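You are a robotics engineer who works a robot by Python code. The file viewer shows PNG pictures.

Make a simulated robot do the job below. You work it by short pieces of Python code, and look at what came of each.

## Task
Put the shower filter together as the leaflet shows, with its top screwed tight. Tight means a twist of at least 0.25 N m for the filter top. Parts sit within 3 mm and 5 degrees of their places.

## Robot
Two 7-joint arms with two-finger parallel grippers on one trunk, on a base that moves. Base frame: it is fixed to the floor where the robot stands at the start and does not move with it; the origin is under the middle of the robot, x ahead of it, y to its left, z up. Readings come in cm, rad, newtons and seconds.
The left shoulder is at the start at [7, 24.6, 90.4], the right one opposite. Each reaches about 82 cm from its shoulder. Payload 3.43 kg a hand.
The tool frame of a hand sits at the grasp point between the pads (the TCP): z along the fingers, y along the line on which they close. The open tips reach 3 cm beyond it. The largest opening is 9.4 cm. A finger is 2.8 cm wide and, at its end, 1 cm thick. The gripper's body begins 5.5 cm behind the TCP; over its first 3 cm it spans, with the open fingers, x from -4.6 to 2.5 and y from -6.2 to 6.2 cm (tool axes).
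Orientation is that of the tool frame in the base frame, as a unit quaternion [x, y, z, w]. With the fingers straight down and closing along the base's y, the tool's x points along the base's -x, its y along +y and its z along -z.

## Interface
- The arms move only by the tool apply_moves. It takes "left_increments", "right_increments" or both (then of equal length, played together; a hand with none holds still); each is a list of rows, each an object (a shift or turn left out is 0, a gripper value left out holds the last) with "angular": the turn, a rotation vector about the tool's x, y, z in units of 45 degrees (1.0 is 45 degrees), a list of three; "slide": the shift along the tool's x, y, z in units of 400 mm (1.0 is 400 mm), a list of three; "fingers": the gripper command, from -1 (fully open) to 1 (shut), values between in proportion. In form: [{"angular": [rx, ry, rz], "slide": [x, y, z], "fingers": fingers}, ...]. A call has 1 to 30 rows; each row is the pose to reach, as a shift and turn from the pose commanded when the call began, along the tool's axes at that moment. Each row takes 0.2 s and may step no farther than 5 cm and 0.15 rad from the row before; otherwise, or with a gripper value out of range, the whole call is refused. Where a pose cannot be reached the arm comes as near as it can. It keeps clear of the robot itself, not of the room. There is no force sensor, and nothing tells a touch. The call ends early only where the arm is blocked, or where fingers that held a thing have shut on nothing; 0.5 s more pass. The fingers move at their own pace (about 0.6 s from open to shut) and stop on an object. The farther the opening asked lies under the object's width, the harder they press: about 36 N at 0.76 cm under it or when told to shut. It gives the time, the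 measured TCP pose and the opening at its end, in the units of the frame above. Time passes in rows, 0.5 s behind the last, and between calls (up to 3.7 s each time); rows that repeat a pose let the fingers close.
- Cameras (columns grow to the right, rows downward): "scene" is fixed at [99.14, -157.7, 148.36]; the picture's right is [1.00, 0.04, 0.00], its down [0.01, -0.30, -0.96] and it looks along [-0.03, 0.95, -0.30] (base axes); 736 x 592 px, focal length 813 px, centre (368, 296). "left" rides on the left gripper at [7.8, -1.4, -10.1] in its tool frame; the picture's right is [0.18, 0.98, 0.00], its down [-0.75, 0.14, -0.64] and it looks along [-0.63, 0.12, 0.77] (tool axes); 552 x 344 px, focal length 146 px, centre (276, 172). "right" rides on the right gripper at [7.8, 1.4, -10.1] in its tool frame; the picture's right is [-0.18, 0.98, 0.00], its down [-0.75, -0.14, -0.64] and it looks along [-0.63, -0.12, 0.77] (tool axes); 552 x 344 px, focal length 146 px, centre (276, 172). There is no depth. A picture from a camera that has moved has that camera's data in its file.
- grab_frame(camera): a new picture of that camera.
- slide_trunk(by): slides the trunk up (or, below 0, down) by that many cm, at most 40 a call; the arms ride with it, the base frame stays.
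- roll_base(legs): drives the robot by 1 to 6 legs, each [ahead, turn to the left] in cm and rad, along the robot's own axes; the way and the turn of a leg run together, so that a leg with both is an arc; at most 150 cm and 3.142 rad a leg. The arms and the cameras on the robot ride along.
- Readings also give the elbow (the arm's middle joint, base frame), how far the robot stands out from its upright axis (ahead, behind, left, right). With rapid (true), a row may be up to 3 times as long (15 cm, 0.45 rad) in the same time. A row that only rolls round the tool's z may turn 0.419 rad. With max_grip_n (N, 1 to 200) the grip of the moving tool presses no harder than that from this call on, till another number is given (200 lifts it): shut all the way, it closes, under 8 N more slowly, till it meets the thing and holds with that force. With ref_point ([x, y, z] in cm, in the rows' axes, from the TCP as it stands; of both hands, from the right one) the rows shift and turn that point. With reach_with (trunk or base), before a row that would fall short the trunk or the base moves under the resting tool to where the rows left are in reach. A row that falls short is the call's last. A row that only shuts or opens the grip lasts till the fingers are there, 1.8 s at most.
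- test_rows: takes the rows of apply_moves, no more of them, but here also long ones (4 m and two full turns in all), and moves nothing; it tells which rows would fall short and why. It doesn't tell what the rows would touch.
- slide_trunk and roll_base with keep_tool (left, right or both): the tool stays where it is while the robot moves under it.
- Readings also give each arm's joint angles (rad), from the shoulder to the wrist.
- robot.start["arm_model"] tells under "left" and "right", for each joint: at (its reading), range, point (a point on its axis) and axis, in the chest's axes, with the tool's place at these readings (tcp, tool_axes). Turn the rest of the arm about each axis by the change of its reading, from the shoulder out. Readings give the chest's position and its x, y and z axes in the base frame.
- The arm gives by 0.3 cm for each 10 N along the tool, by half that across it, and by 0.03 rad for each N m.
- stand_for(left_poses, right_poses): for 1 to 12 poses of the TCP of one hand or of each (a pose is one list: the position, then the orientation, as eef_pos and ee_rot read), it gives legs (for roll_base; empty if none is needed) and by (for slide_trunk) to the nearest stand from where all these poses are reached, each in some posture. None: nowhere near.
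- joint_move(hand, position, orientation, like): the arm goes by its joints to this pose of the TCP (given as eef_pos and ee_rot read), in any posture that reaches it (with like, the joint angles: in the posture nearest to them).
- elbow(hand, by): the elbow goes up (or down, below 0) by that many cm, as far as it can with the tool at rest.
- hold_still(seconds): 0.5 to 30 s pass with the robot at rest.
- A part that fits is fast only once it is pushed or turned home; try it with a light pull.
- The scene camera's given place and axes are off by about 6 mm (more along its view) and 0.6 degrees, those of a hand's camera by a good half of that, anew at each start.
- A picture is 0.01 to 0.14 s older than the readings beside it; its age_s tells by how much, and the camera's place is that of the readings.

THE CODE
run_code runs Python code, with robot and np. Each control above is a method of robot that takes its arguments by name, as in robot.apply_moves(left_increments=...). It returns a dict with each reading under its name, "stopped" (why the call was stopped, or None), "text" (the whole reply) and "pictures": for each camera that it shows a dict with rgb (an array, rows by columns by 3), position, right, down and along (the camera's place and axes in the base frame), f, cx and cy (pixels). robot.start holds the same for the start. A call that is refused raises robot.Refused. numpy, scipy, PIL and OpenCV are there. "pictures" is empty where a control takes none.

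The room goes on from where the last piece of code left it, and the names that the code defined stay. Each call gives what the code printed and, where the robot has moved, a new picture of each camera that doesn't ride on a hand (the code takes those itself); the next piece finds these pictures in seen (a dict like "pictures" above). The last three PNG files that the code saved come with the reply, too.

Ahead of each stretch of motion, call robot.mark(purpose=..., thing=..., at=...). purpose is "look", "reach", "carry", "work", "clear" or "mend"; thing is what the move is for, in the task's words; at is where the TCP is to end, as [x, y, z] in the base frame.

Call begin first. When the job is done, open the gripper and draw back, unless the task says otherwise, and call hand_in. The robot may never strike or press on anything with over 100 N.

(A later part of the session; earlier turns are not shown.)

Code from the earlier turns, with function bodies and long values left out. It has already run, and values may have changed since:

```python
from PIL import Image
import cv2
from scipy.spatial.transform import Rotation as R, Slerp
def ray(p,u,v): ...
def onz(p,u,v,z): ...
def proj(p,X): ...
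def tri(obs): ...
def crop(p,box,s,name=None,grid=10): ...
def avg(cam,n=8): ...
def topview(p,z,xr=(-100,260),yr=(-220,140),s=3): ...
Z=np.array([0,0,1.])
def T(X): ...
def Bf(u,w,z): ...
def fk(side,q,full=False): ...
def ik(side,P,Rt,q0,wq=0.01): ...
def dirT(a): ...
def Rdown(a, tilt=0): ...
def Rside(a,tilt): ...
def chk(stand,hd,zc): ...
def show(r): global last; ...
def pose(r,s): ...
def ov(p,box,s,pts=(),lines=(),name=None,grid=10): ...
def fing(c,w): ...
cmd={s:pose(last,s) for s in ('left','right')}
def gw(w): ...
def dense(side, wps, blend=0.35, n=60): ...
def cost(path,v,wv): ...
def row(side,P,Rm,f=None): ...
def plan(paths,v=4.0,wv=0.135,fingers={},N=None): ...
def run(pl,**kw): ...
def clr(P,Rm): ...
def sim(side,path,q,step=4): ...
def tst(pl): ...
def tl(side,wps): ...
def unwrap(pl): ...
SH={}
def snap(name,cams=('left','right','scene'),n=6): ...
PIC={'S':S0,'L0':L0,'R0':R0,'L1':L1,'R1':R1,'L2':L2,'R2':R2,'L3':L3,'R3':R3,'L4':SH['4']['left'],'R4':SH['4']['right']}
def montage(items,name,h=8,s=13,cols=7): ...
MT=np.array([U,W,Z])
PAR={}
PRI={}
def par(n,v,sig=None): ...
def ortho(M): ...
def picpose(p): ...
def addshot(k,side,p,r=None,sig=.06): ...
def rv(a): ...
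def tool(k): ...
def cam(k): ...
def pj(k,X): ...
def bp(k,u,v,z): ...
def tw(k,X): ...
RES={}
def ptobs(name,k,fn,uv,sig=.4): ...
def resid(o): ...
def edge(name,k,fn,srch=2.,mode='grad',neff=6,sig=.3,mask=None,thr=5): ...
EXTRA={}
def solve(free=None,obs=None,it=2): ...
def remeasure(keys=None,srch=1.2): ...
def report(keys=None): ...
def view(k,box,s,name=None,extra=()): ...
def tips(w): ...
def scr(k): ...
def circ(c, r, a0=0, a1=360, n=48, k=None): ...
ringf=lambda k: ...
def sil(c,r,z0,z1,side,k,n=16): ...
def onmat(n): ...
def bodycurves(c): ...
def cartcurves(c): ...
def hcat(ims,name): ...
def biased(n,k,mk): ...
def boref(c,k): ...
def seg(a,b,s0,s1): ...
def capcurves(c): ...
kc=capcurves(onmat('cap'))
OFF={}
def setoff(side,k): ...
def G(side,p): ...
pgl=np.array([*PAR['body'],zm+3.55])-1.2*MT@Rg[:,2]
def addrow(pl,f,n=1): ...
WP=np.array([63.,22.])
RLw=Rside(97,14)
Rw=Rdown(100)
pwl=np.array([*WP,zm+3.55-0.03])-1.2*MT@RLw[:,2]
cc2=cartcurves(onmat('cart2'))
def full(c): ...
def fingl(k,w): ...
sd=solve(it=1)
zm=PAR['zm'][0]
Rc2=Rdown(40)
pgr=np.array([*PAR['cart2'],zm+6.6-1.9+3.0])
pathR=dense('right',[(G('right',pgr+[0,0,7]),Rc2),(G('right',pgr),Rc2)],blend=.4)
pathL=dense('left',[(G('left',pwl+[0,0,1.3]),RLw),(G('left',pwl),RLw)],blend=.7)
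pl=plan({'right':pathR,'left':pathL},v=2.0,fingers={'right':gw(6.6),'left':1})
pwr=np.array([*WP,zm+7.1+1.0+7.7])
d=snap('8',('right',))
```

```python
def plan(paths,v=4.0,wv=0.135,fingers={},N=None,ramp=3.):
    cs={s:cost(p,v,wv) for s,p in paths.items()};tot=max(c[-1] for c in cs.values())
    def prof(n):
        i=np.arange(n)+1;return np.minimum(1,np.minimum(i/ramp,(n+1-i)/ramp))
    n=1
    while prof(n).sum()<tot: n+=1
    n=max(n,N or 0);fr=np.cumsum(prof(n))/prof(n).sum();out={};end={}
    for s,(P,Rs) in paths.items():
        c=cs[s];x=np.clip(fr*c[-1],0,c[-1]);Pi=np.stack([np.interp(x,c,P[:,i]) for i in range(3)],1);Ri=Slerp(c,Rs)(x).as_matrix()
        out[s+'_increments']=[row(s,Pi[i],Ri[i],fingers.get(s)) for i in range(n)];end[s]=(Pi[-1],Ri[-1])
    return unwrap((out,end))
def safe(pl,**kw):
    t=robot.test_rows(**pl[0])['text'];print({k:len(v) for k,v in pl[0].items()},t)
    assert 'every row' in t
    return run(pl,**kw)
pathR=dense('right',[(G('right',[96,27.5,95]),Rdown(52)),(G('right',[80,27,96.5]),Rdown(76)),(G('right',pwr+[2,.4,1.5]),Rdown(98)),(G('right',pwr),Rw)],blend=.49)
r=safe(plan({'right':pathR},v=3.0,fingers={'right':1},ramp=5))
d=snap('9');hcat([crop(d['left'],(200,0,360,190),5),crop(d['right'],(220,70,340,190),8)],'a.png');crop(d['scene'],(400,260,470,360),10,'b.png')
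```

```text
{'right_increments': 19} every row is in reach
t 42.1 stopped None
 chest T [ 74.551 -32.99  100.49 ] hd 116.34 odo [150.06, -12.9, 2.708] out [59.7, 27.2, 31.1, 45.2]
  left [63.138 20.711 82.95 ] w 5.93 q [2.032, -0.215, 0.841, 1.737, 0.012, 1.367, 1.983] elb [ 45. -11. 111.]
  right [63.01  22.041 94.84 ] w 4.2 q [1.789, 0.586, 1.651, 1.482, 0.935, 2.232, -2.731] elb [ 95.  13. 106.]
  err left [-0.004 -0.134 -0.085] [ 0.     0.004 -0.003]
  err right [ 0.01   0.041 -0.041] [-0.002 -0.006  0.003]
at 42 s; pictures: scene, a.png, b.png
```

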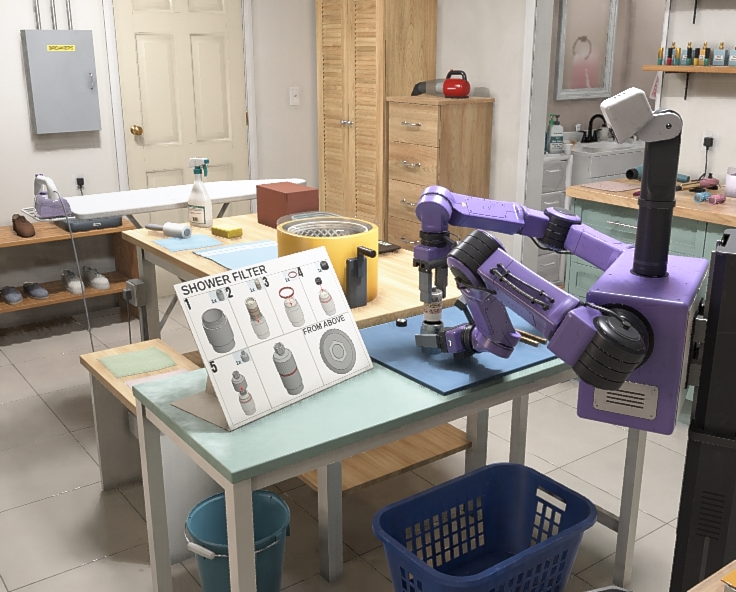

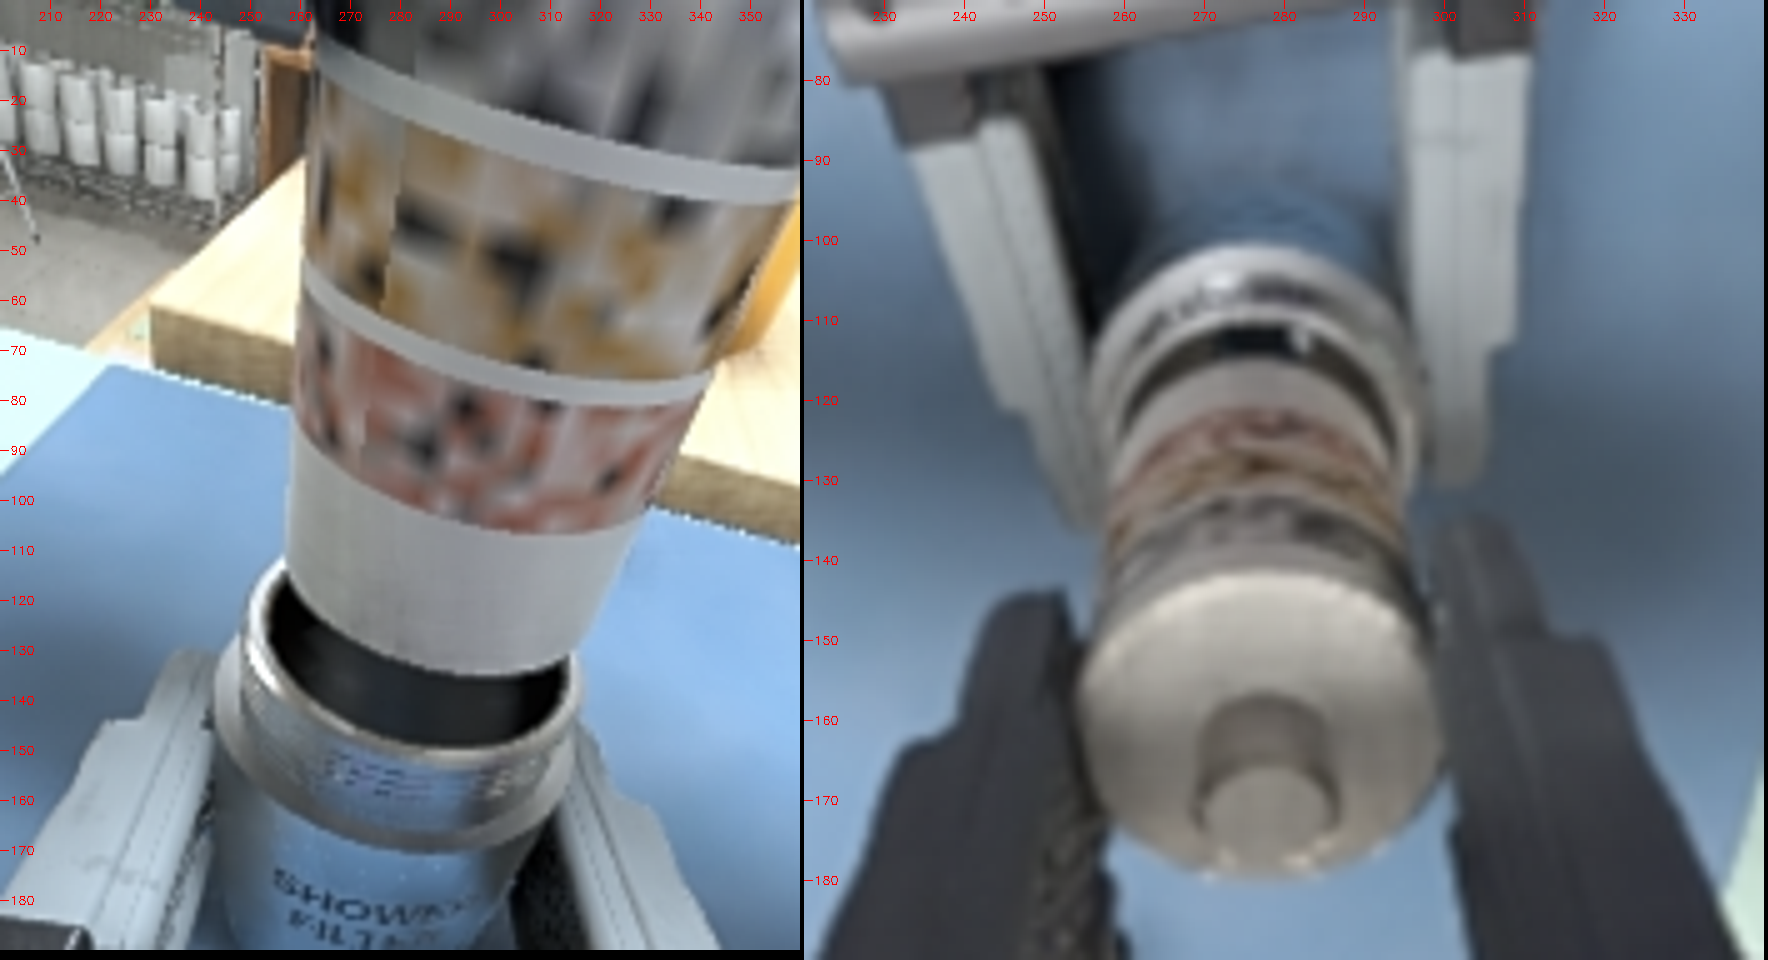

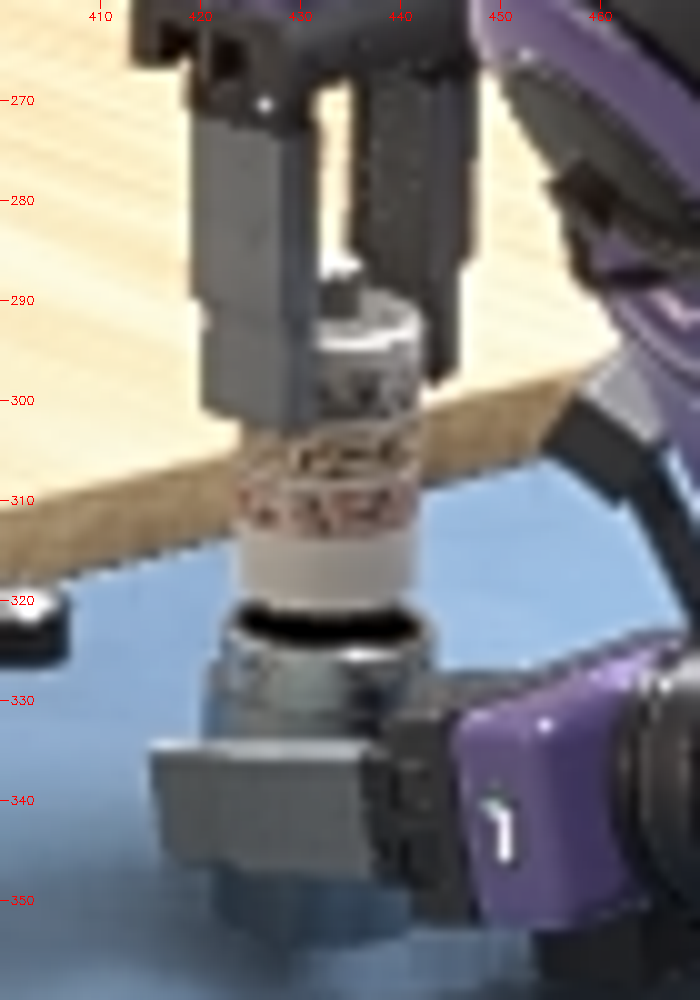

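```python
def shots(n):
    d=SH[n]
    for c,p in(('left','L'),('right','R'),('scene','S')):
        if c in d: addshot(p+n,c,d[c],d['r'] if c!='scene' else None)
shots('9')
def tl_(n,fn):
    def g(k):
        p=PAR[n];return p[:3]+(fn(k)-p[:3])@rv([-p[4],p[3],0]).T
    return g
def ctr(n): return lambda k:PAR[n][:3]
def axis(n,h): p=PAR[n];return p[:3]+h*np.array([p[3],p[4],1])
par('B',[63,21.9,zm,0,0],[1,1,.15,.01,.01]);par('C',[63,22,zm+8.1,0,0],[1,1,.3,.02,.02])
EXTRA['Bz']=lambda:(PAR['B'][2]-PAR['zm'][0])/.03
bd=lambda i:PAR['bd'][i];cd=lambda i:PAR['cd'][i]
def C_(n,r,h,a0,a1,m=30): return tl_(n,lambda k:circ(PAR[n][:3]+h()*Z,r(),a0,a1,m,k))
def S_(n,r,z0,z1,side,m=16): return tl_(n,lambda k:sil(PAR[n][:3],r(),z0,z1,side,k,m))
K=lambda f,i,o=0:(lambda:f(i)+o);V=lambda x:(lambda:x)
par('cb',[2.05,1.35],.2)
cb=lambda i:PAR['cb'][i]
edge('Bbore','L9',C_('B',K(bd,0,-.03),K(bd,4),-105,105),3);edge('Bsh','L9',C_('B',K(bd,2),K(bd,5),-75,75),2.5);edge('BsL','L9',S_('B',K(bd,2),2,4.5,-1),2,neff=2)
edge('Bbore','R9',C_('B',K(bd,0,-.05),K(bd,4),-75,75),2);edge('Bsh','R9',C_('B',K(bd,2),K(bd,5),-75,75),2)
edge('Bbore','S9',C_('B',K(bd,0,-.08),K(bd,4),-100,100),1.2,neff=3);edge('Bfoot','S9',C_('B',K(bd,3),V(0),-70,50),1.2,neff=3);edge('BsL','S9',S_('B',K(bd,2),4.4,5.5,-1,6),1.2,neff=1)
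edge('Cbot','L9',C_('C',K(cb,0),V(0),-75,75),3);edge('CsL','L9',S_('C',K(cd,0),1.5,4.2,-1),3,neff=4);edge('CsR','L9',S_('C',K(cd,0),1.5,4.2,1),3,neff=4);edge('Cband','L9',C_('C',K(cd,0),K(cb,1),-70,70),3)
edge('Cbot','R9',C_('C',K(cb,0,.03),V(0),-70,70),2);edge('Ctop','R9',C_('C',K(cd,0,-.03),K(cd,1,-.05),115,245),2,neff=4);edge('Cband','R9',C_('C',K(cd,0),K(cb,1),-60,60),1.5,neff=3)
edge('Cbot','S9',C_('C',K(cb,0,.03),V(0),-60,60),1.2,neff=2);edge('CsL','S9',S_('C',K(cd,0),.3,2.5,-1),1.2,neff=2);edge('CsR','S9',S_('C',K(cd,0),.3,2.5,1),1.2,neff=2);edge('Cband','S9',C_('C',K(cd,0),K(cb,1),-60,60),1.2,neff=2)
ptobs('matBL','L9',lambda k:PAR['matBL'],(222,72.8));edge('matleft','L9',seg('matFL','matBL',.4,.98),2,neff=4);edge('matleft','R9',seg('matFL','matBL',.25,.7),2,neff=4)
sd=solve(it=1);remeasure([k for k in RES if k[-1]=='9']);sd=solve();report([k for k in RES if k[-1]=='9'])
for n in('cam_left','cam_right','sh_L9','sh_R9','zm','B','C','bd','cd','cb'): print(n,PAR[n],sd[n])
print('mouth',axis('B',bd(4)),'cart bottom',axis('C',0),'tcp',tool('R9')[0],'axis at tcp',axis('C',7.7))
hcat([view('L9',(230,20,360,190),5),view('R9',(240,90,320,190),8),view('S9',(412,295,452,360),12)],'a.png')
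```

```text
Bbore@L9 n29 m0.07 s0.29; Bsh@L9 n29 m-0.02 s0.25; BsL@L9 n13 m-0.20 s0.48; Bbore@R9 n28 m-0.01 s0.30; Bsh@R9 n29 m0.07 s0.33; Bbore@S9 n30 m-0.31 s0.20; Bfoot@S9 n28 m-0.03 s0.26; BsL@S9 n6 m0.19 s0.17; Cbot@L9 n30 m-0.04 s0.41; CsL@L9 n15 m-0.23 s0.64; CsR@L9 n12 m-0.09 s0.33; Cband@L9 n7 m0.06 s0.53; Cbot@R9 n29 m-0.13 s0.19; Ctop@R9 n29 m0.02 s0.33; Cband@R9 n6 m0.94 s0.26; Cbot@S9 n27 m0.26 s0.18; CsL@S9 n11 m0.27 s0.47; CsR@S9 n15 m-0.20 s0.27; Cband@S9 n15 m-0.78 s0.09; matBL@L9 [ 0.2 -0.1]; matleft@L9 n40 m0.02 s0.08; matleft@R9 n40 m-0.07 s0.15; 
cam_left [-0.251  0.115  0.324 -0.002 -0.     0.001] [0.042 0.019 0.057 0.001 0.001 0.001]
cam_right [-0.153 -0.138  0.513  0.006  0.002 -0.002] [0.043 0.02  0.056 0.001 0.001 0.001]
sh_L9 [ 0.031  0.022  0.023  0.     0.    -0.   ] [0.033 0.044 0.039 0.001 0.001 0.001]
sh_R9 [ 0.037 -0.011 -0.035 -0.    -0.    -0.   ] [0.036 0.044 0.049 0.001 0.001 0.001]
zm [79.055] [0.066]
B [62.904 21.911 79.091  0.014  0.005] [0.049 0.083 0.069 0.005 0.008]
C [63.087 22.026 87.262 -0.023  0.   ] [0.037 0.068 0.069 0.005 0.012]
bd [2.25  2.473 2.915 2.536 7.177 5.859 1.794] [0.016 0.037 0.016 0.057 0.041 0.05  0.073]
cd [2.122 6.598 0.75  7.8  ] [0.013 0.064 0.5   0.5  ]
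cb [2.051 1.233] [0.028 0.028]
mouth [63.004 21.947 86.268] cart bottom [63.087 22.026 87.262] tcp [63.002 22.046 94.853] axis at tcp [62.913 22.028 94.962]
at 42 s; pictures: a.png
```

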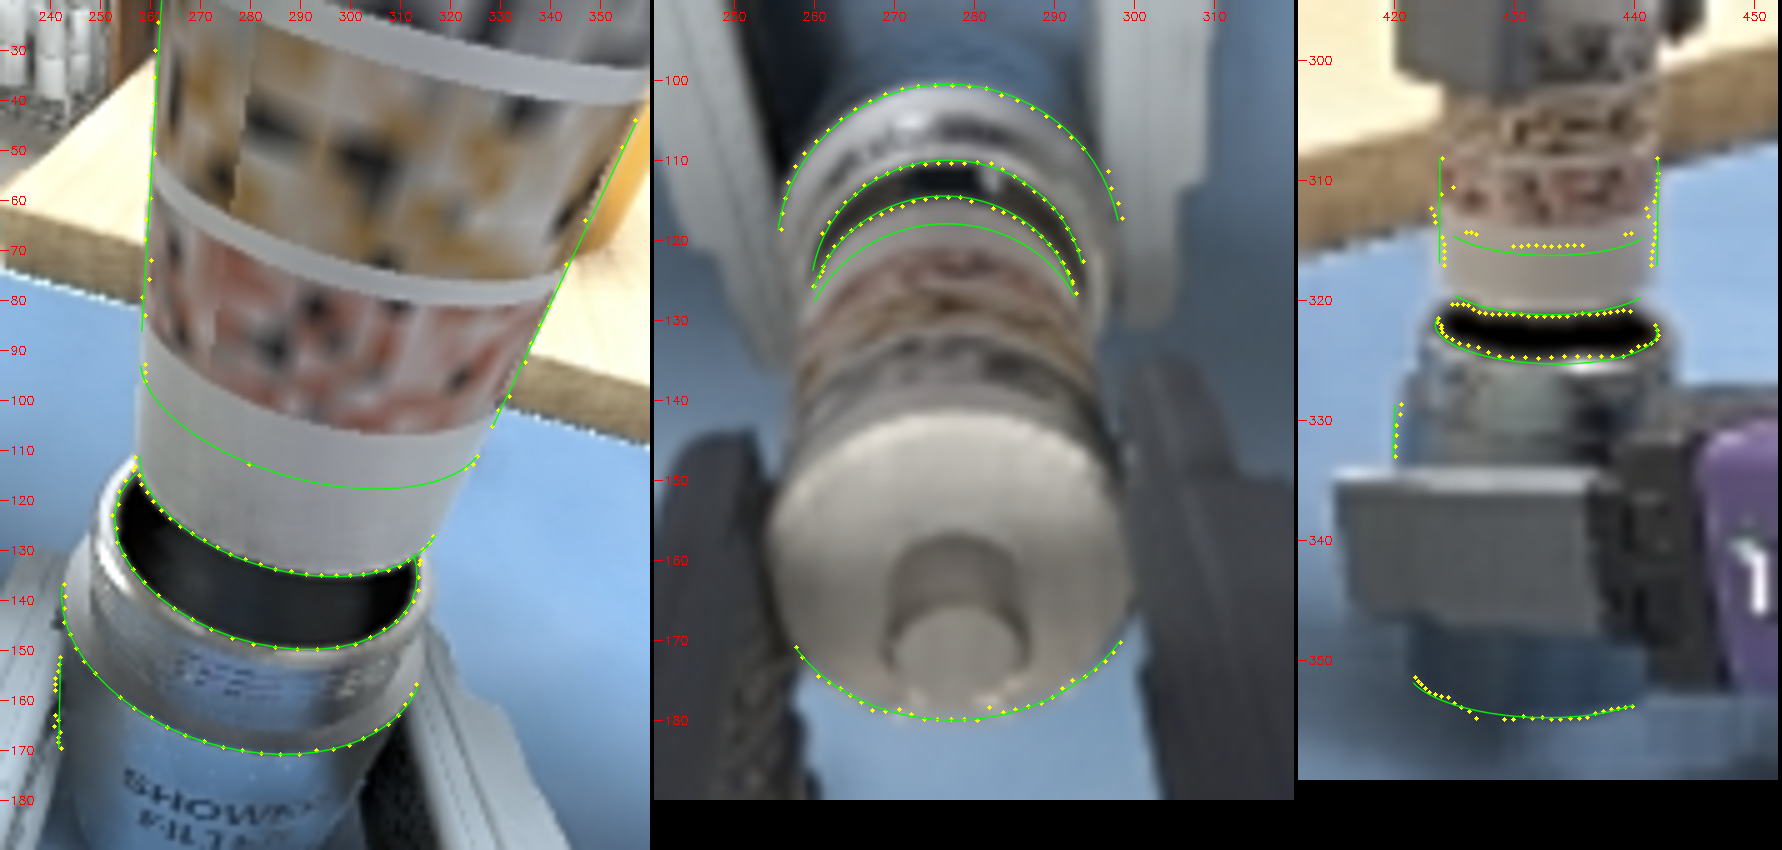

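```python
PAR['cb'][1]=1.78;PRI['cb']=(np.array([2.05,1.78]),np.array([.2,.2]))
remeasure(['Cband@L9'],4);remeasure(['Cband@R9','Cband@S9'],1.5)
def held(n,k,hs,sig=.03):
    def g():
        P,Rt=tool(k);return np.array([(axis(n,h)-P)@Rt[:,1] for h in hs])/sig
    return g
EXTRA['Bheld']=held('B','L9',(1,6));EXTRA['Cheld']=held('C','R9',(2,7))
sd=solve(it=1);remeasure([k for k in RES if k[-1]=='9'],1.6);sd=solve();report([k for k in RES if k[-1]=='9'])
for n in('cam_left','cam_right','sh_L9','sh_R9','zm','B','C','bd','cd','cb'): print(n,PAR[n],sd[n])
print(EXTRA['Bheld'](),EXTRA['Cheld']())
print('mouth',axis('B',bd(4)),'cart bottom',axis('C',0),'tcp',tool('R9')[0],'axis at tcp',axis('C',7.7))
hcat([view('L9',(230,20,360,190),6),view('R9',(240,90,320,190),9)],'a.png')
```

```text
Bbore@L9 n30 m0.13 s0.31; Bsh@L9 n28 m-0.08 s0.30; BsL@L9 n13 m-0.39 s0.47; Bbore@R9 n28 m-0.01 s0.37; Bsh@R9 n30 m0.09 s0.40; Bbore@S9 n30 m-0.30 s0.19; Bfoot@S9 n28 m0.00 s0.25; BsL@S9 n6 m0.11 s0.15; Cbot@L9 n29 m-0.02 s0.27; CsL@L9 n15 m-0.21 s0.67; CsR@L9 n14 m-0.03 s0.65; Cband@L9 n30 m0.00 s0.22; Cbot@R9 n28 m-0.05 s0.15; Ctop@R9 n29 m-0.05 s0.35; Cband@R9 n26 m-0.10 s0.37; Cbot@S9 n29 m0.06 s0.31; CsL@S9 n14 m0.53 s0.90; CsR@S9 n16 m-0.02 s0.45; Cband@S9 n28 m-0.15 s0.40; matBL@L9 [ 0.2 -0.1]; matleft@L9 n40 m0.09 s0.08; matleft@R9 n40 m-0.11 s0.15; 
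cam_left [-0.239  0.111  0.313 -0.002 -0.     0.001] [0.041 0.018 0.057 0.001 0.001 0.001]
cam_right [-0.138 -0.133  0.504  0.005  0.002 -0.002] [0.042 0.02  0.055 0.001 0.001 0.001]
sh_L9 [ 0.032  0.025  0.004  0.     0.001 -0.   ] [0.032 0.044 0.038 0.001 0.001 0.001]
sh_R9 [ 0.033 -0.033 -0.032 -0.    -0.001 -0.   ] [0.036 0.044 0.048 0.001 0.001 0.001]
zm [79.075] [0.065]
B [62.938 21.89  79.115  0.008  0.003] [0.041 0.08  0.067 0.004 0.008]
C [63.057 22.076 87.236 -0.014  0.007] [0.036 0.064 0.065 0.004 0.011]
bd [2.25  2.473 2.917 2.531 7.18  5.872 1.801] [0.015 0.037 0.015 0.056 0.041 0.05  0.073]
cd [2.131 6.511 0.75  7.8  ] [0.012 0.056 0.5   0.5  ]
cb [2.093 1.814] [0.024 0.023]
[-0.875  1.099] [-1.611  0.776]
mouth [62.998 21.913 86.296] cart bottom [63.057 22.076 87.236] tcp [62.998 22.024 94.856] axis at tcp [62.946 22.13  94.936]
at 42 s; pictures: a.png
```

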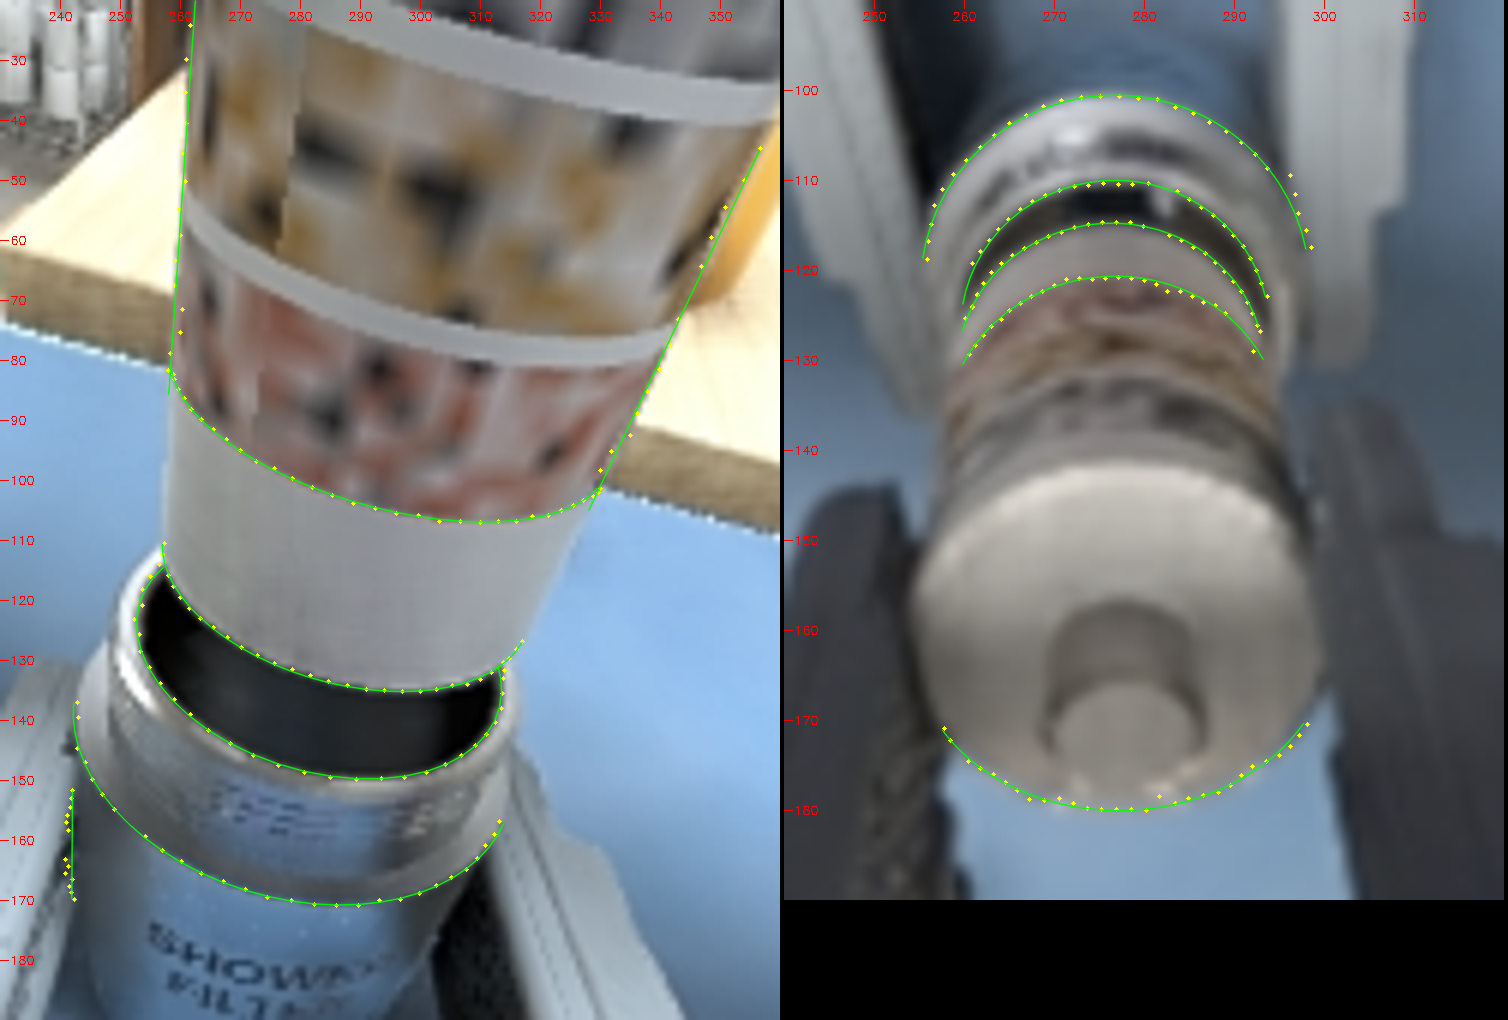

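```python
def rel(side,d): return cmd[side][0]+MT.T@np.array(d,float)
r=run(plan({'right':dense('right',[(rel('right',[-.05,-.14,-.4]),Rw),(rel('right',[-.05,-.14,-1.8]),Rw)])},v=.5,fingers={'right':1},ramp=1.5))
d=snap('10');hcat([crop(d['left'],(220,40,360,190),6),crop(d['right'],(235,90,320,190),9)],'a.png')
```

```text
t 43.3 stopped None
 chest T [ 74.568 -32.952 100.47 ] hd 116.35 odo [150.06, -12.9, 2.708] out [59.6, 27.2, 31.1, 45.3]
  left [63.096 20.706 82.94 ] w 5.91 q [2.028, -0.215, 0.841, 1.731, 0.012, 1.367, 1.986] elb [ 45. -11. 111.]
  right [62.728 21.768 93.9  ] w 4.2 q [1.763, 0.593, 1.658, 1.496, 0.937, 2.203, -2.707] elb [ 95.  13. 106.]
  err left [-0.046 -0.138 -0.095] [ 0.004  0.004 -0.011]
  err right [-0.222 -0.092  0.819] [-0.01  -0.009  0.001]
at 43 s; pictures: scene, a.png
```

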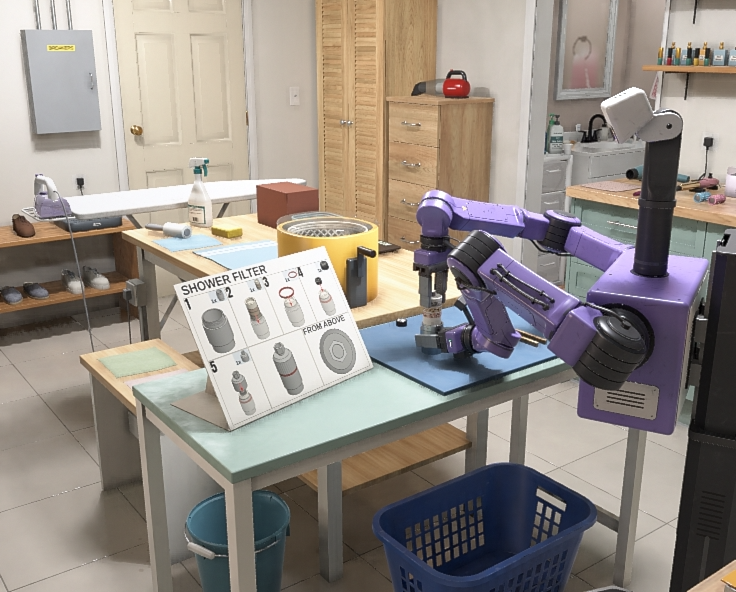

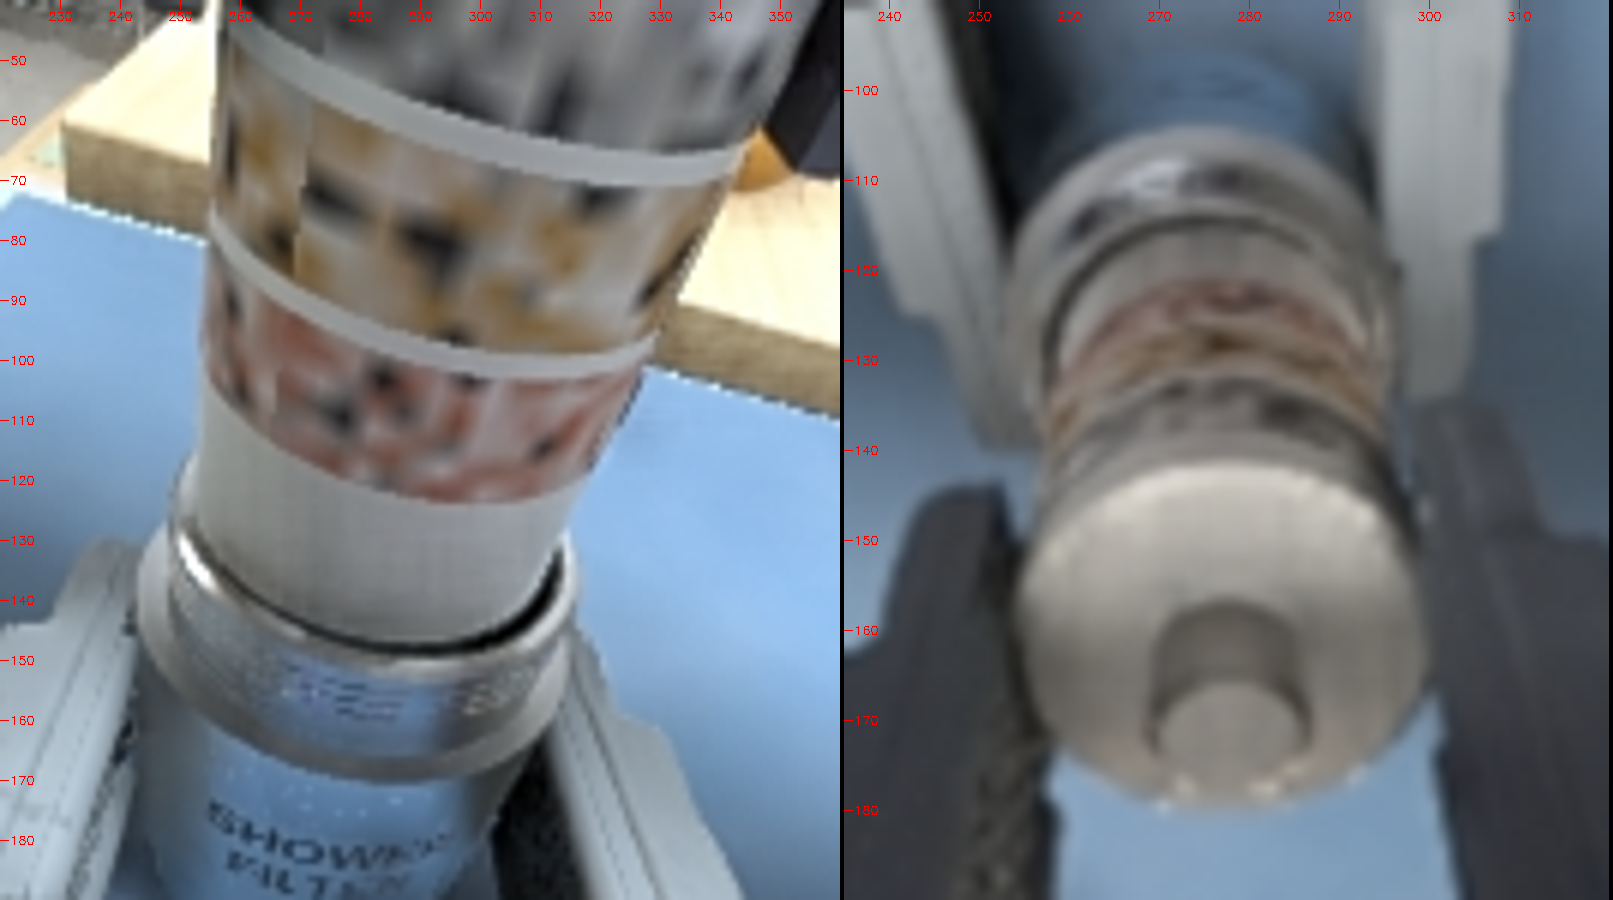

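```python
def fitC(n,dz,show_=True):
    shots(n);L,Rr,S='L'+n,'R'+n,'S'+n;Bn,Cn='B'+n,'C'+n
    par(Bn,PAR['B'],[.15,.15,.04,.01,.015])
    par(Cn,PAR['C']+np.r_[tool(Rr)[0]-tool('R9')[0],0,0],[.3,.3,.15,.01,.01])
    PAR['sh_'+L]=PAR['sh_L9'].copy()
    edge('Bbore',L,C_(Bn,K(bd,0,-.03),K(bd,4),-65,65),1.3,sig=.5);edge('Bsh',L,C_(Bn,K(bd,2),K(bd,5),-75,75),2)
    edge('Bsh',Rr,C_(Bn,K(bd,2),K(bd,5),-75,75),2)
    edge('CsL',L,S_(Cn,K(cd,0),2,4.2,-1),3,neff=4);edge('CsR',L,S_(Cn,K(cd,0),2,4.2,1),3,neff=4);edge('Cband',L,C_(Cn,K(cd,0),K(cb,1),-70,70),3)
    edge('Ctop',Rr,C_(Cn,K(cd,0,-.03),K(cd,1,-.05),115,245),2,neff=4);edge('Cband',Rr,C_(Cn,K(cd,0),K(cb,1),-60,60),1.5,neff=3)
    keys=[k for k in RES if k.split('@')[1] in(L,Rr,S)];fr=[Bn,Cn,'sh_'+L,'sh_'+Rr]
    EXTRA['h']=held(Cn,Rr,(2,7));solve(fr,keys,1);remeasure(keys,1.5);sd=solve(fr,keys);del EXTRA['h'];report(keys)
    print(PAR[Bn],PAR[Cn],'mouth',axis(Bn,bd(4)),'bottom-mouth',axis(Cn,0)-axis(Bn,bd(4)),'tcp',tool(Rr)[0])
    hcat([view(L,(230,40,360,190),6),view(Rr,(240,90,320,190),9)],'a.png')
    for k in keys: del RES[k]
fitC('10',0)
```

```text
Bbore@L10 n25 m0.06 s0.28; Bsh@L10 n30 m-0.10 s0.31; Bsh@R10 n30 m0.10 s0.41; CsL@L10 n15 m-0.02 s0.45; CsR@L10 n13 m0.27 s0.88; Cband@L10 n30 m0.01 s0.14; Ctop@R10 n30 m-0.10 s0.43; Cband@R10 n29 m-0.29 s0.43; 
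[62.88  21.881 79.11   0.005 -0.002] [62.777 21.881 86.261 -0.007  0.005] mouth [62.917 21.865 86.291] bottom-mouth [-0.139  0.016 -0.029] tcp [62.77  21.846 93.84 ]
at 43 s; pictures: a.png
```

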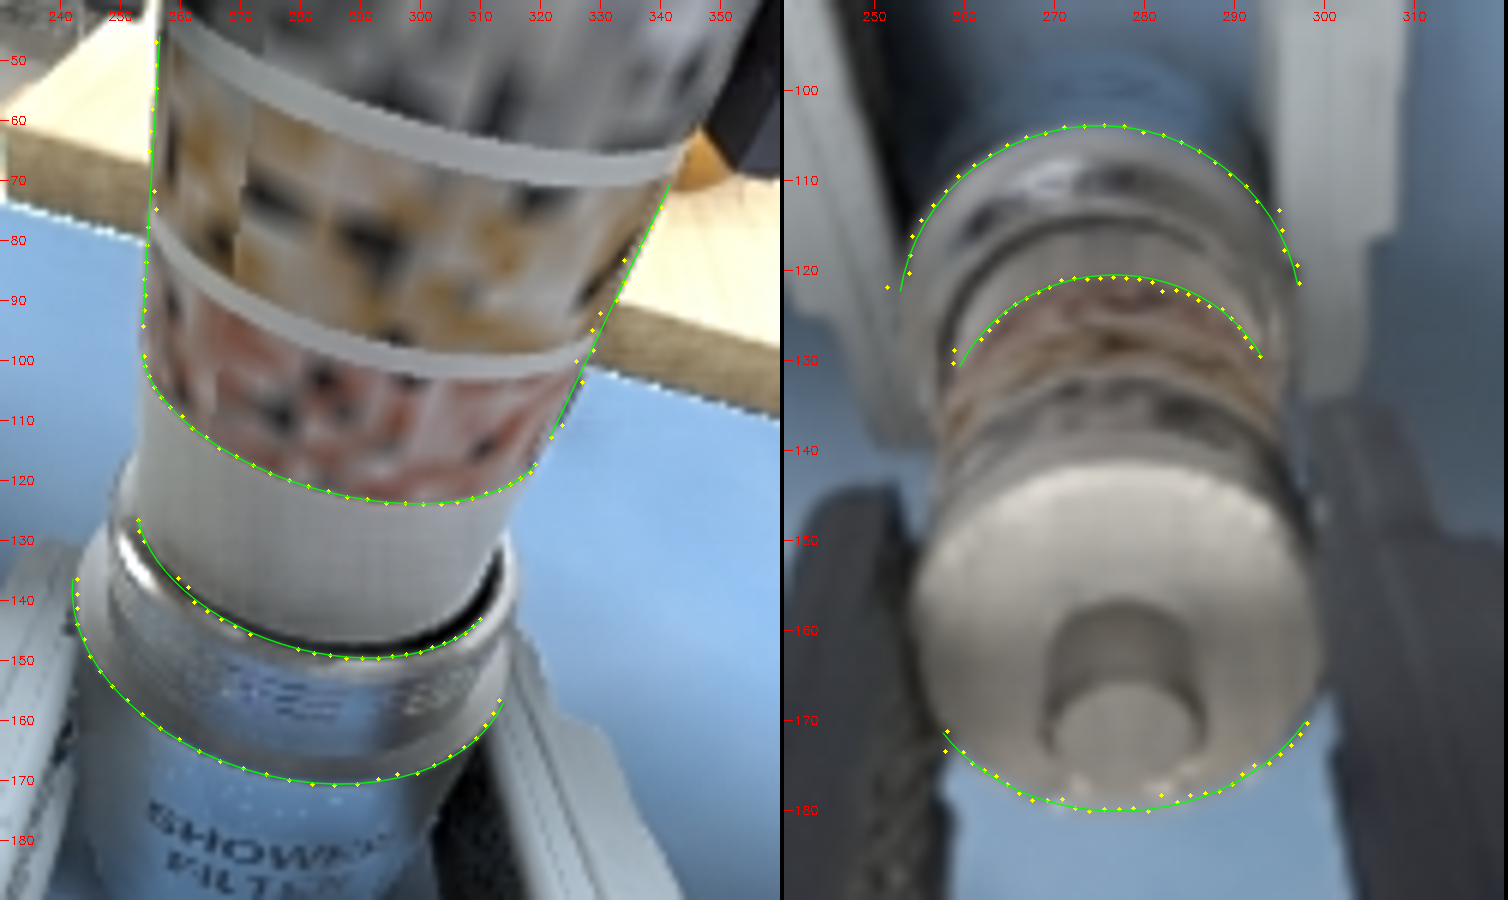

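```python
robot.mark(purpose='mend',thing='cartridge into the filter body',at=list(Bf(63,21.9,89.45)))
r=run(plan({'right':dense('right',[(rel('right',[.08,0,.72]),Rw),(rel('right',[.17,0,.72]),Rw)])},v=.5,fingers={'right':1},ramp=1.5))
d=snap('11');fitC('11',0)
```

```text
t 44.6 stopped None
 chest T [ 74.479 -32.919 100.38 ] hd 116.34 odo [150.07, -12.9, 2.708] out [59.7, 27.2, 31.1, 45.4]
  left [63.13  20.717 82.96 ] w 5.91 q [2.033, -0.216, 0.841, 1.735, 0.012, 1.367, 1.981] elb [ 46. -11. 111.]
  right [63.09  21.773 93.8  ] w 4.19 q [1.77, 0.595, 1.649, 1.497, 0.941, 2.211, -2.716] elb [ 95.  13. 106.]
  err left [-0.012 -0.127 -0.075] [ 0.     0.006 -0.002]
  err right [-0.03  -0.087 -0.001] [0.001 0.002 0.003]
Bbore@L11 n27 m0.05 s0.43; Bsh@L11 n30 m-0.14 s0.30; Bsh@R11 n29 m0.11 s0.43; CsL@L11 n14 m-0.09 s0.44; CsR@L11 n16 m0.12 s0.45; Cband@L11 n30 m0.04 s0.15; Ctop@R11 n29 m0.14 s0.54; Cband@R11 n28 m-0.23 s0.45; 
[62.959 21.88  79.109  0.008 -0.003] [63.103 21.832 86.195 -0.008  0.005] mouth [63.016 21.856 86.29 ] bottom-mouth [ 0.088 -0.023 -0.094] tcp [63.067 21.845 93.768]
at 45 s; pictures: scene, a.png
```

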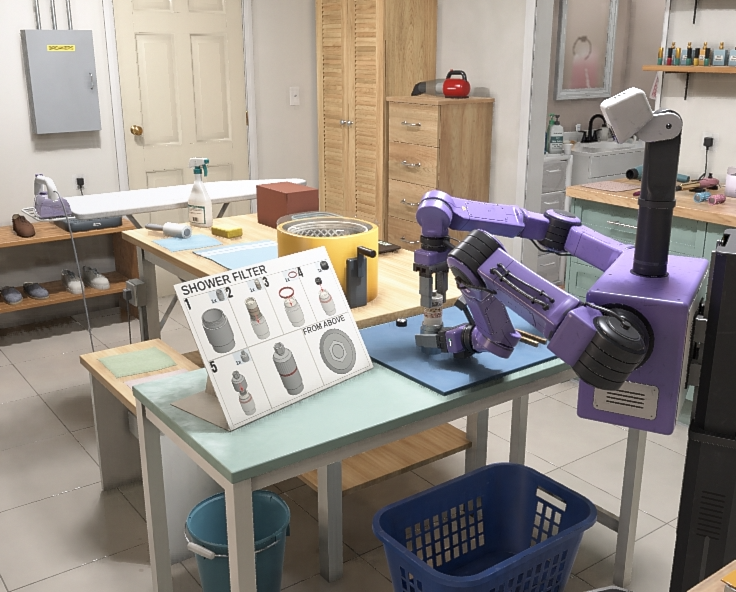

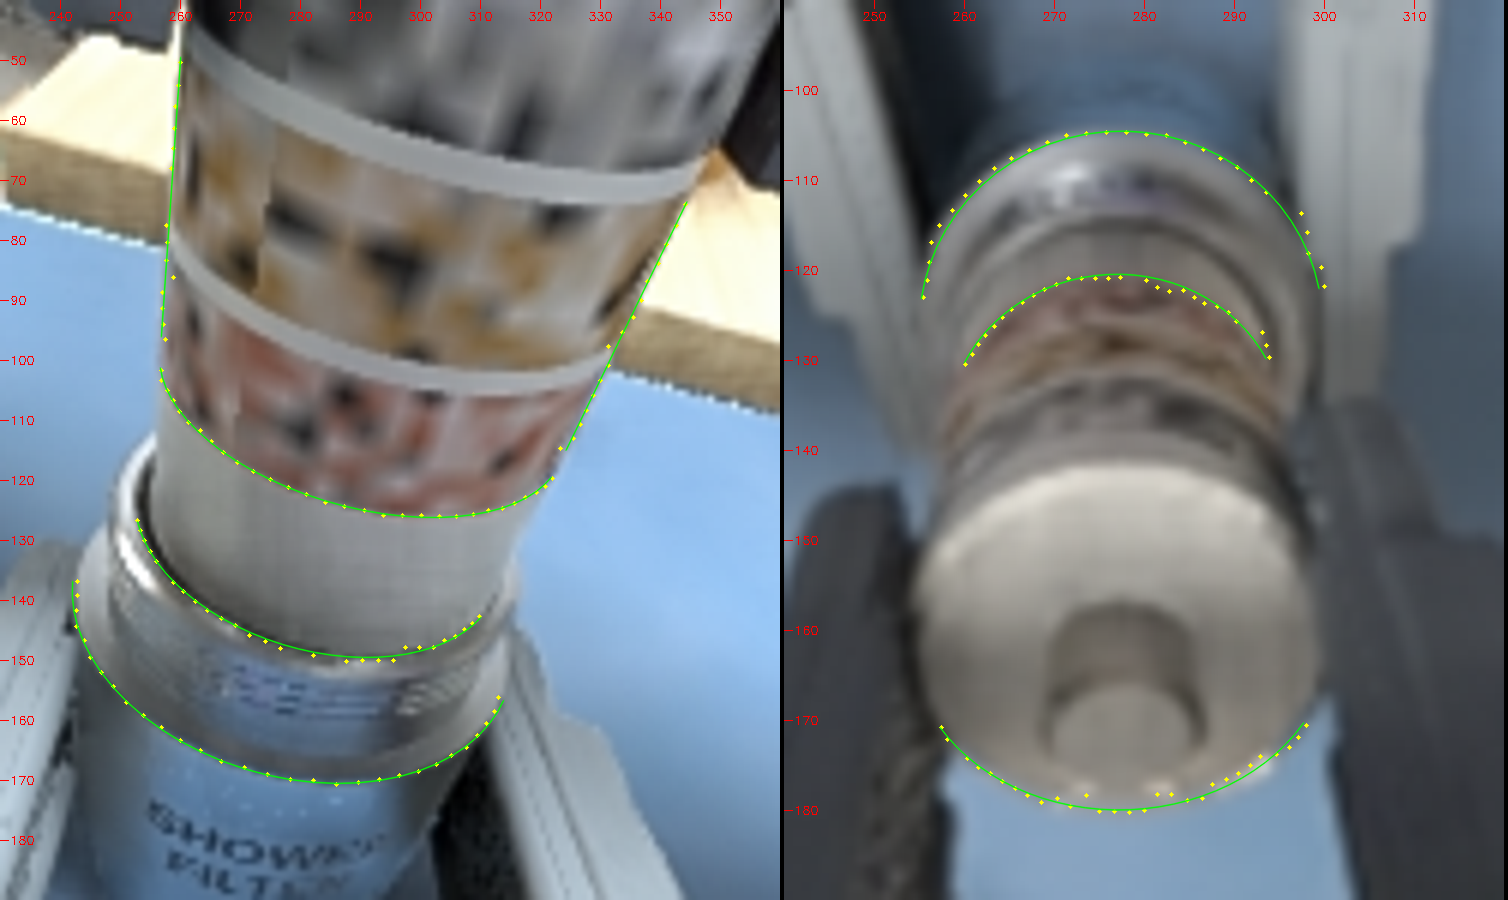

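```python
def zerr(side='right'): return last[side+'_eef_pos'][2]-cmd[side][0][2]
robot.mark(purpose='carry',thing='cartridge into the filter body',at=list(Bf(63,21.9,89.45)))
r=run(plan({'right':dense('right',[(rel('right',[-.05,.03,-.7]),Rw)])},v=.3,fingers={'right':1},ramp=1.5))
if zerr()<.2:
    r=run(plan({'right':dense('right',[(rel('right',[-.02,0,-3.6]),Rw)])},v=.8,fingers={'right':1},ramp=2))
d=snap('12');hcat([crop(d['left'],(220,40,360,190),6),crop(d['right'],(235,90,320,190),9)],'a.png')
```

```text
t 45.7 stopped None
 chest T [ 74.573 -32.994 100.52 ] hd 116.34 odo [150.06, -12.9, 2.708] out [59.7, 27.2, 31.1, 45.1]
  left [63.118 20.701 82.95 ] w 5.91 q [2.03, -0.215, 0.841, 1.733, 0.012, 1.365, 1.983] elb [ 45. -11. 111.]
  right [63.065 21.741 93.81 ] w 4.19 q [1.775, 0.588, 1.639, 1.489, 0.939, 2.217, -2.719] elb [ 95.  13. 106.]
  err left [-0.024 -0.143 -0.085] [ 0.002  0.003 -0.005]
  err right [-0.005 -0.149  0.709] [ 0.008 -0.001  0.001]
at 46 s; pictures: scene, a.png
```

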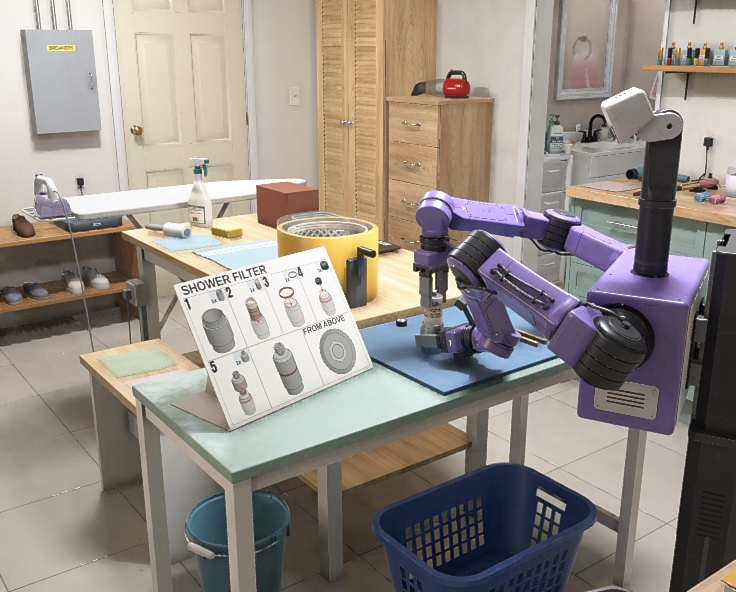

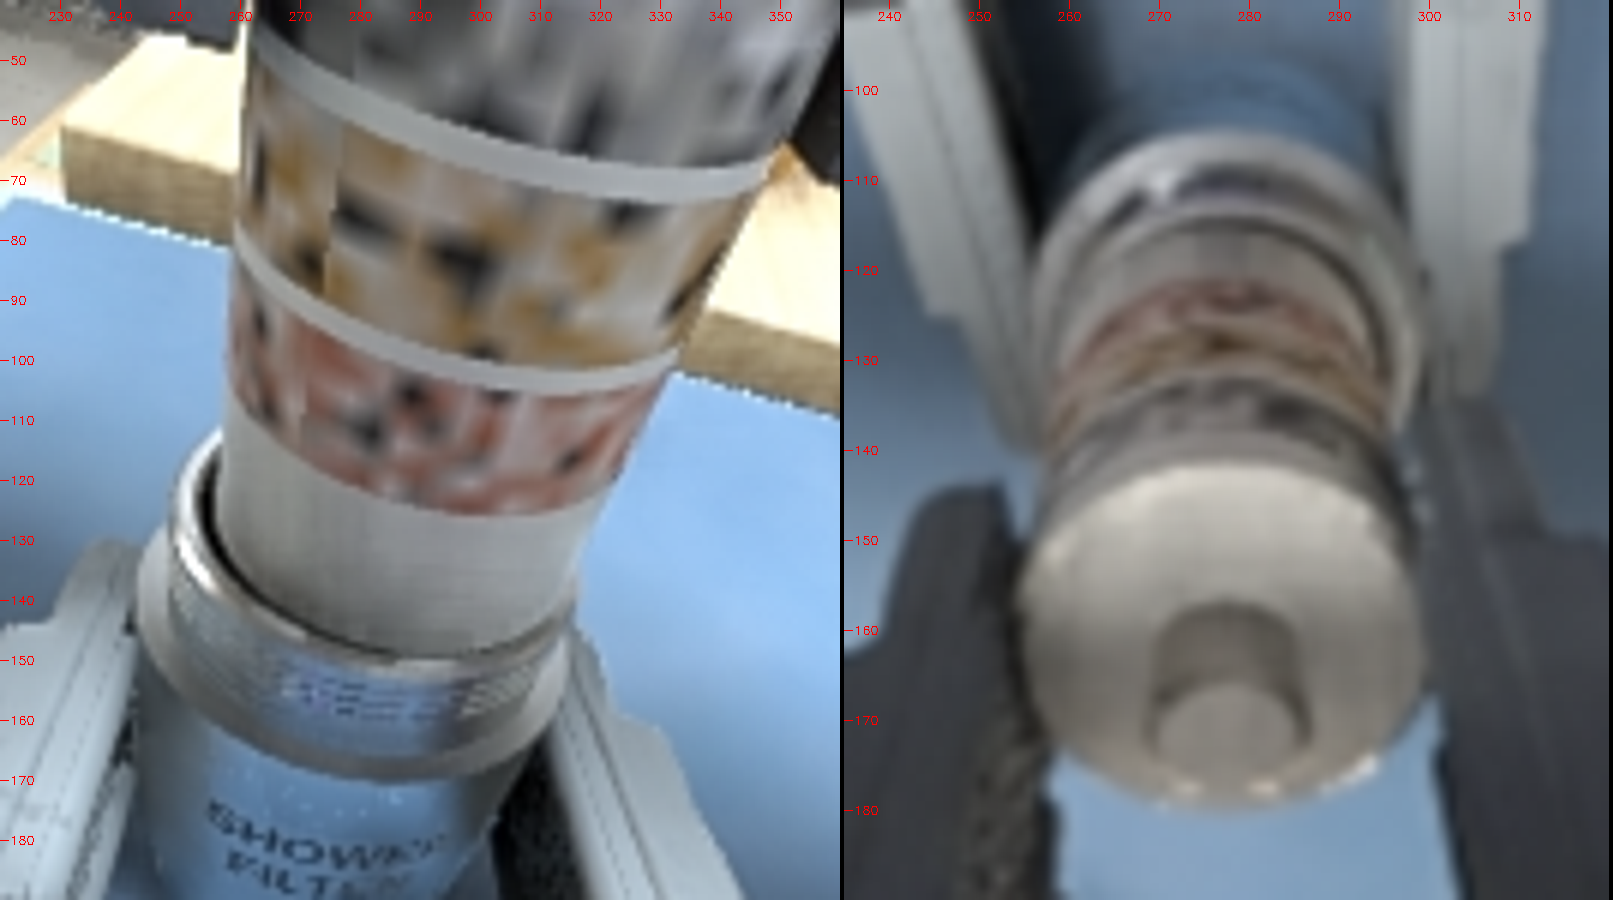

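```python
fitC('12',0)
robot.mark(purpose='mend',thing='cartridge into the filter body',at=list(Bf(63,21.9,89.45)))
r=run(plan({'right':dense('right',[(rel('right',[-.04,0,.82]),Rw)])},v=.5,fingers={'right':1},ramp=1.5))
d=snap('13');fitC('13',0)
def rect(k,c,half=3.2,s=110):
    g=np.arange(-half,half,1/s);X,Y=np.meshgrid(g,-g);P=np.stack([X+c[0],Y+c[1],0*X+c[2]],-1)
    uv=(pj(k,P.reshape(-1,3))-.5).reshape(*X.shape,2).astype(np.float32)
    return cv2.remap(PIC[k]['rgb'],uv[...,0],uv[...,1],cv2.INTER_CUBIC)
def contrast(im,g=.7): return (255*(im/255.)**g).astype(np.uint8)
rows_=[np.hstack([contrast(rect(c+n,axis('B'+n,bd(4)),3.0,70)) for n in('10','11','12','13')]) for c in 'LR']
Image.fromarray(np.vstack(rows_)).save('b.png')
```

```text
Bbore@L12 n29 m0.06 s0.40; Bsh@L12 n29 m-0.06 s0.33; Bsh@R12 n29 m0.08 s0.35; CsL@L12 n14 m-0.08 s0.35; CsR@L12 n16 m0.18 s0.45; Cband@L12 n29 m0.01 s0.17; Ctop@R12 n30 m-0.01 s0.60; Cband@R12 n28 m-0.15 s0.42; 
[62.921 21.856 79.108  0.007 -0.004] [63.11  21.834 86.204 -0.013  0.003] mouth [62.975 21.828 86.288] bottom-mouth [ 0.135  0.006 -0.084] tcp [63.024 21.808 93.801]
t 46.8 stopped None
 chest T [ 74.429 -32.854 100.37 ] hd 116.35 odo [150.06, -12.9, 2.708] out [59.8, 27.2, 31.1, 45.2]
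  left [63.123 20.723 82.96 ] w 5.91 q [2.033, -0.216, 0.841, 1.735, 0.012, 1.368, 1.981] elb [ 45. -11. 111.]
  right [62.963 21.951 93.98 ] w 4.19 q [1.777, 0.588, 1.644, 1.489, 0.944, 2.211, -2.716] elb [ 95.  13. 106.]
  err left [-0.019 -0.121 -0.075] [-0.001  0.003 -0.002]
  err right [-0.067  0.061  0.059] [ 0.     0.    -0.001]
Bbore@L13 n29 m-0.05 s0.57; Bsh@L13 n30 m-0.07 s0.32; Bsh@R13 n30 m0.16 s0.35; CsL@L13 n16 m-0.16 s0.37; CsR@L13 n15 m0.11 s0.50; Cband@L13 n30 m0.06 s0.15; Ctop@R13 n29 m0.22 s0.53; Cband@R13 n27 m-0.21 s0.41; 
[62.933 21.847 79.131  0.011  0.006] [62.91  21.905 86.363 -0.008  0.005] mouth [63.01  21.891 86.311] bottom-mouth [-0.099  0.015  0.052] tcp [62.872 21.88  93.997]
at 47 s; pictures: scene, a.png, b.png
```

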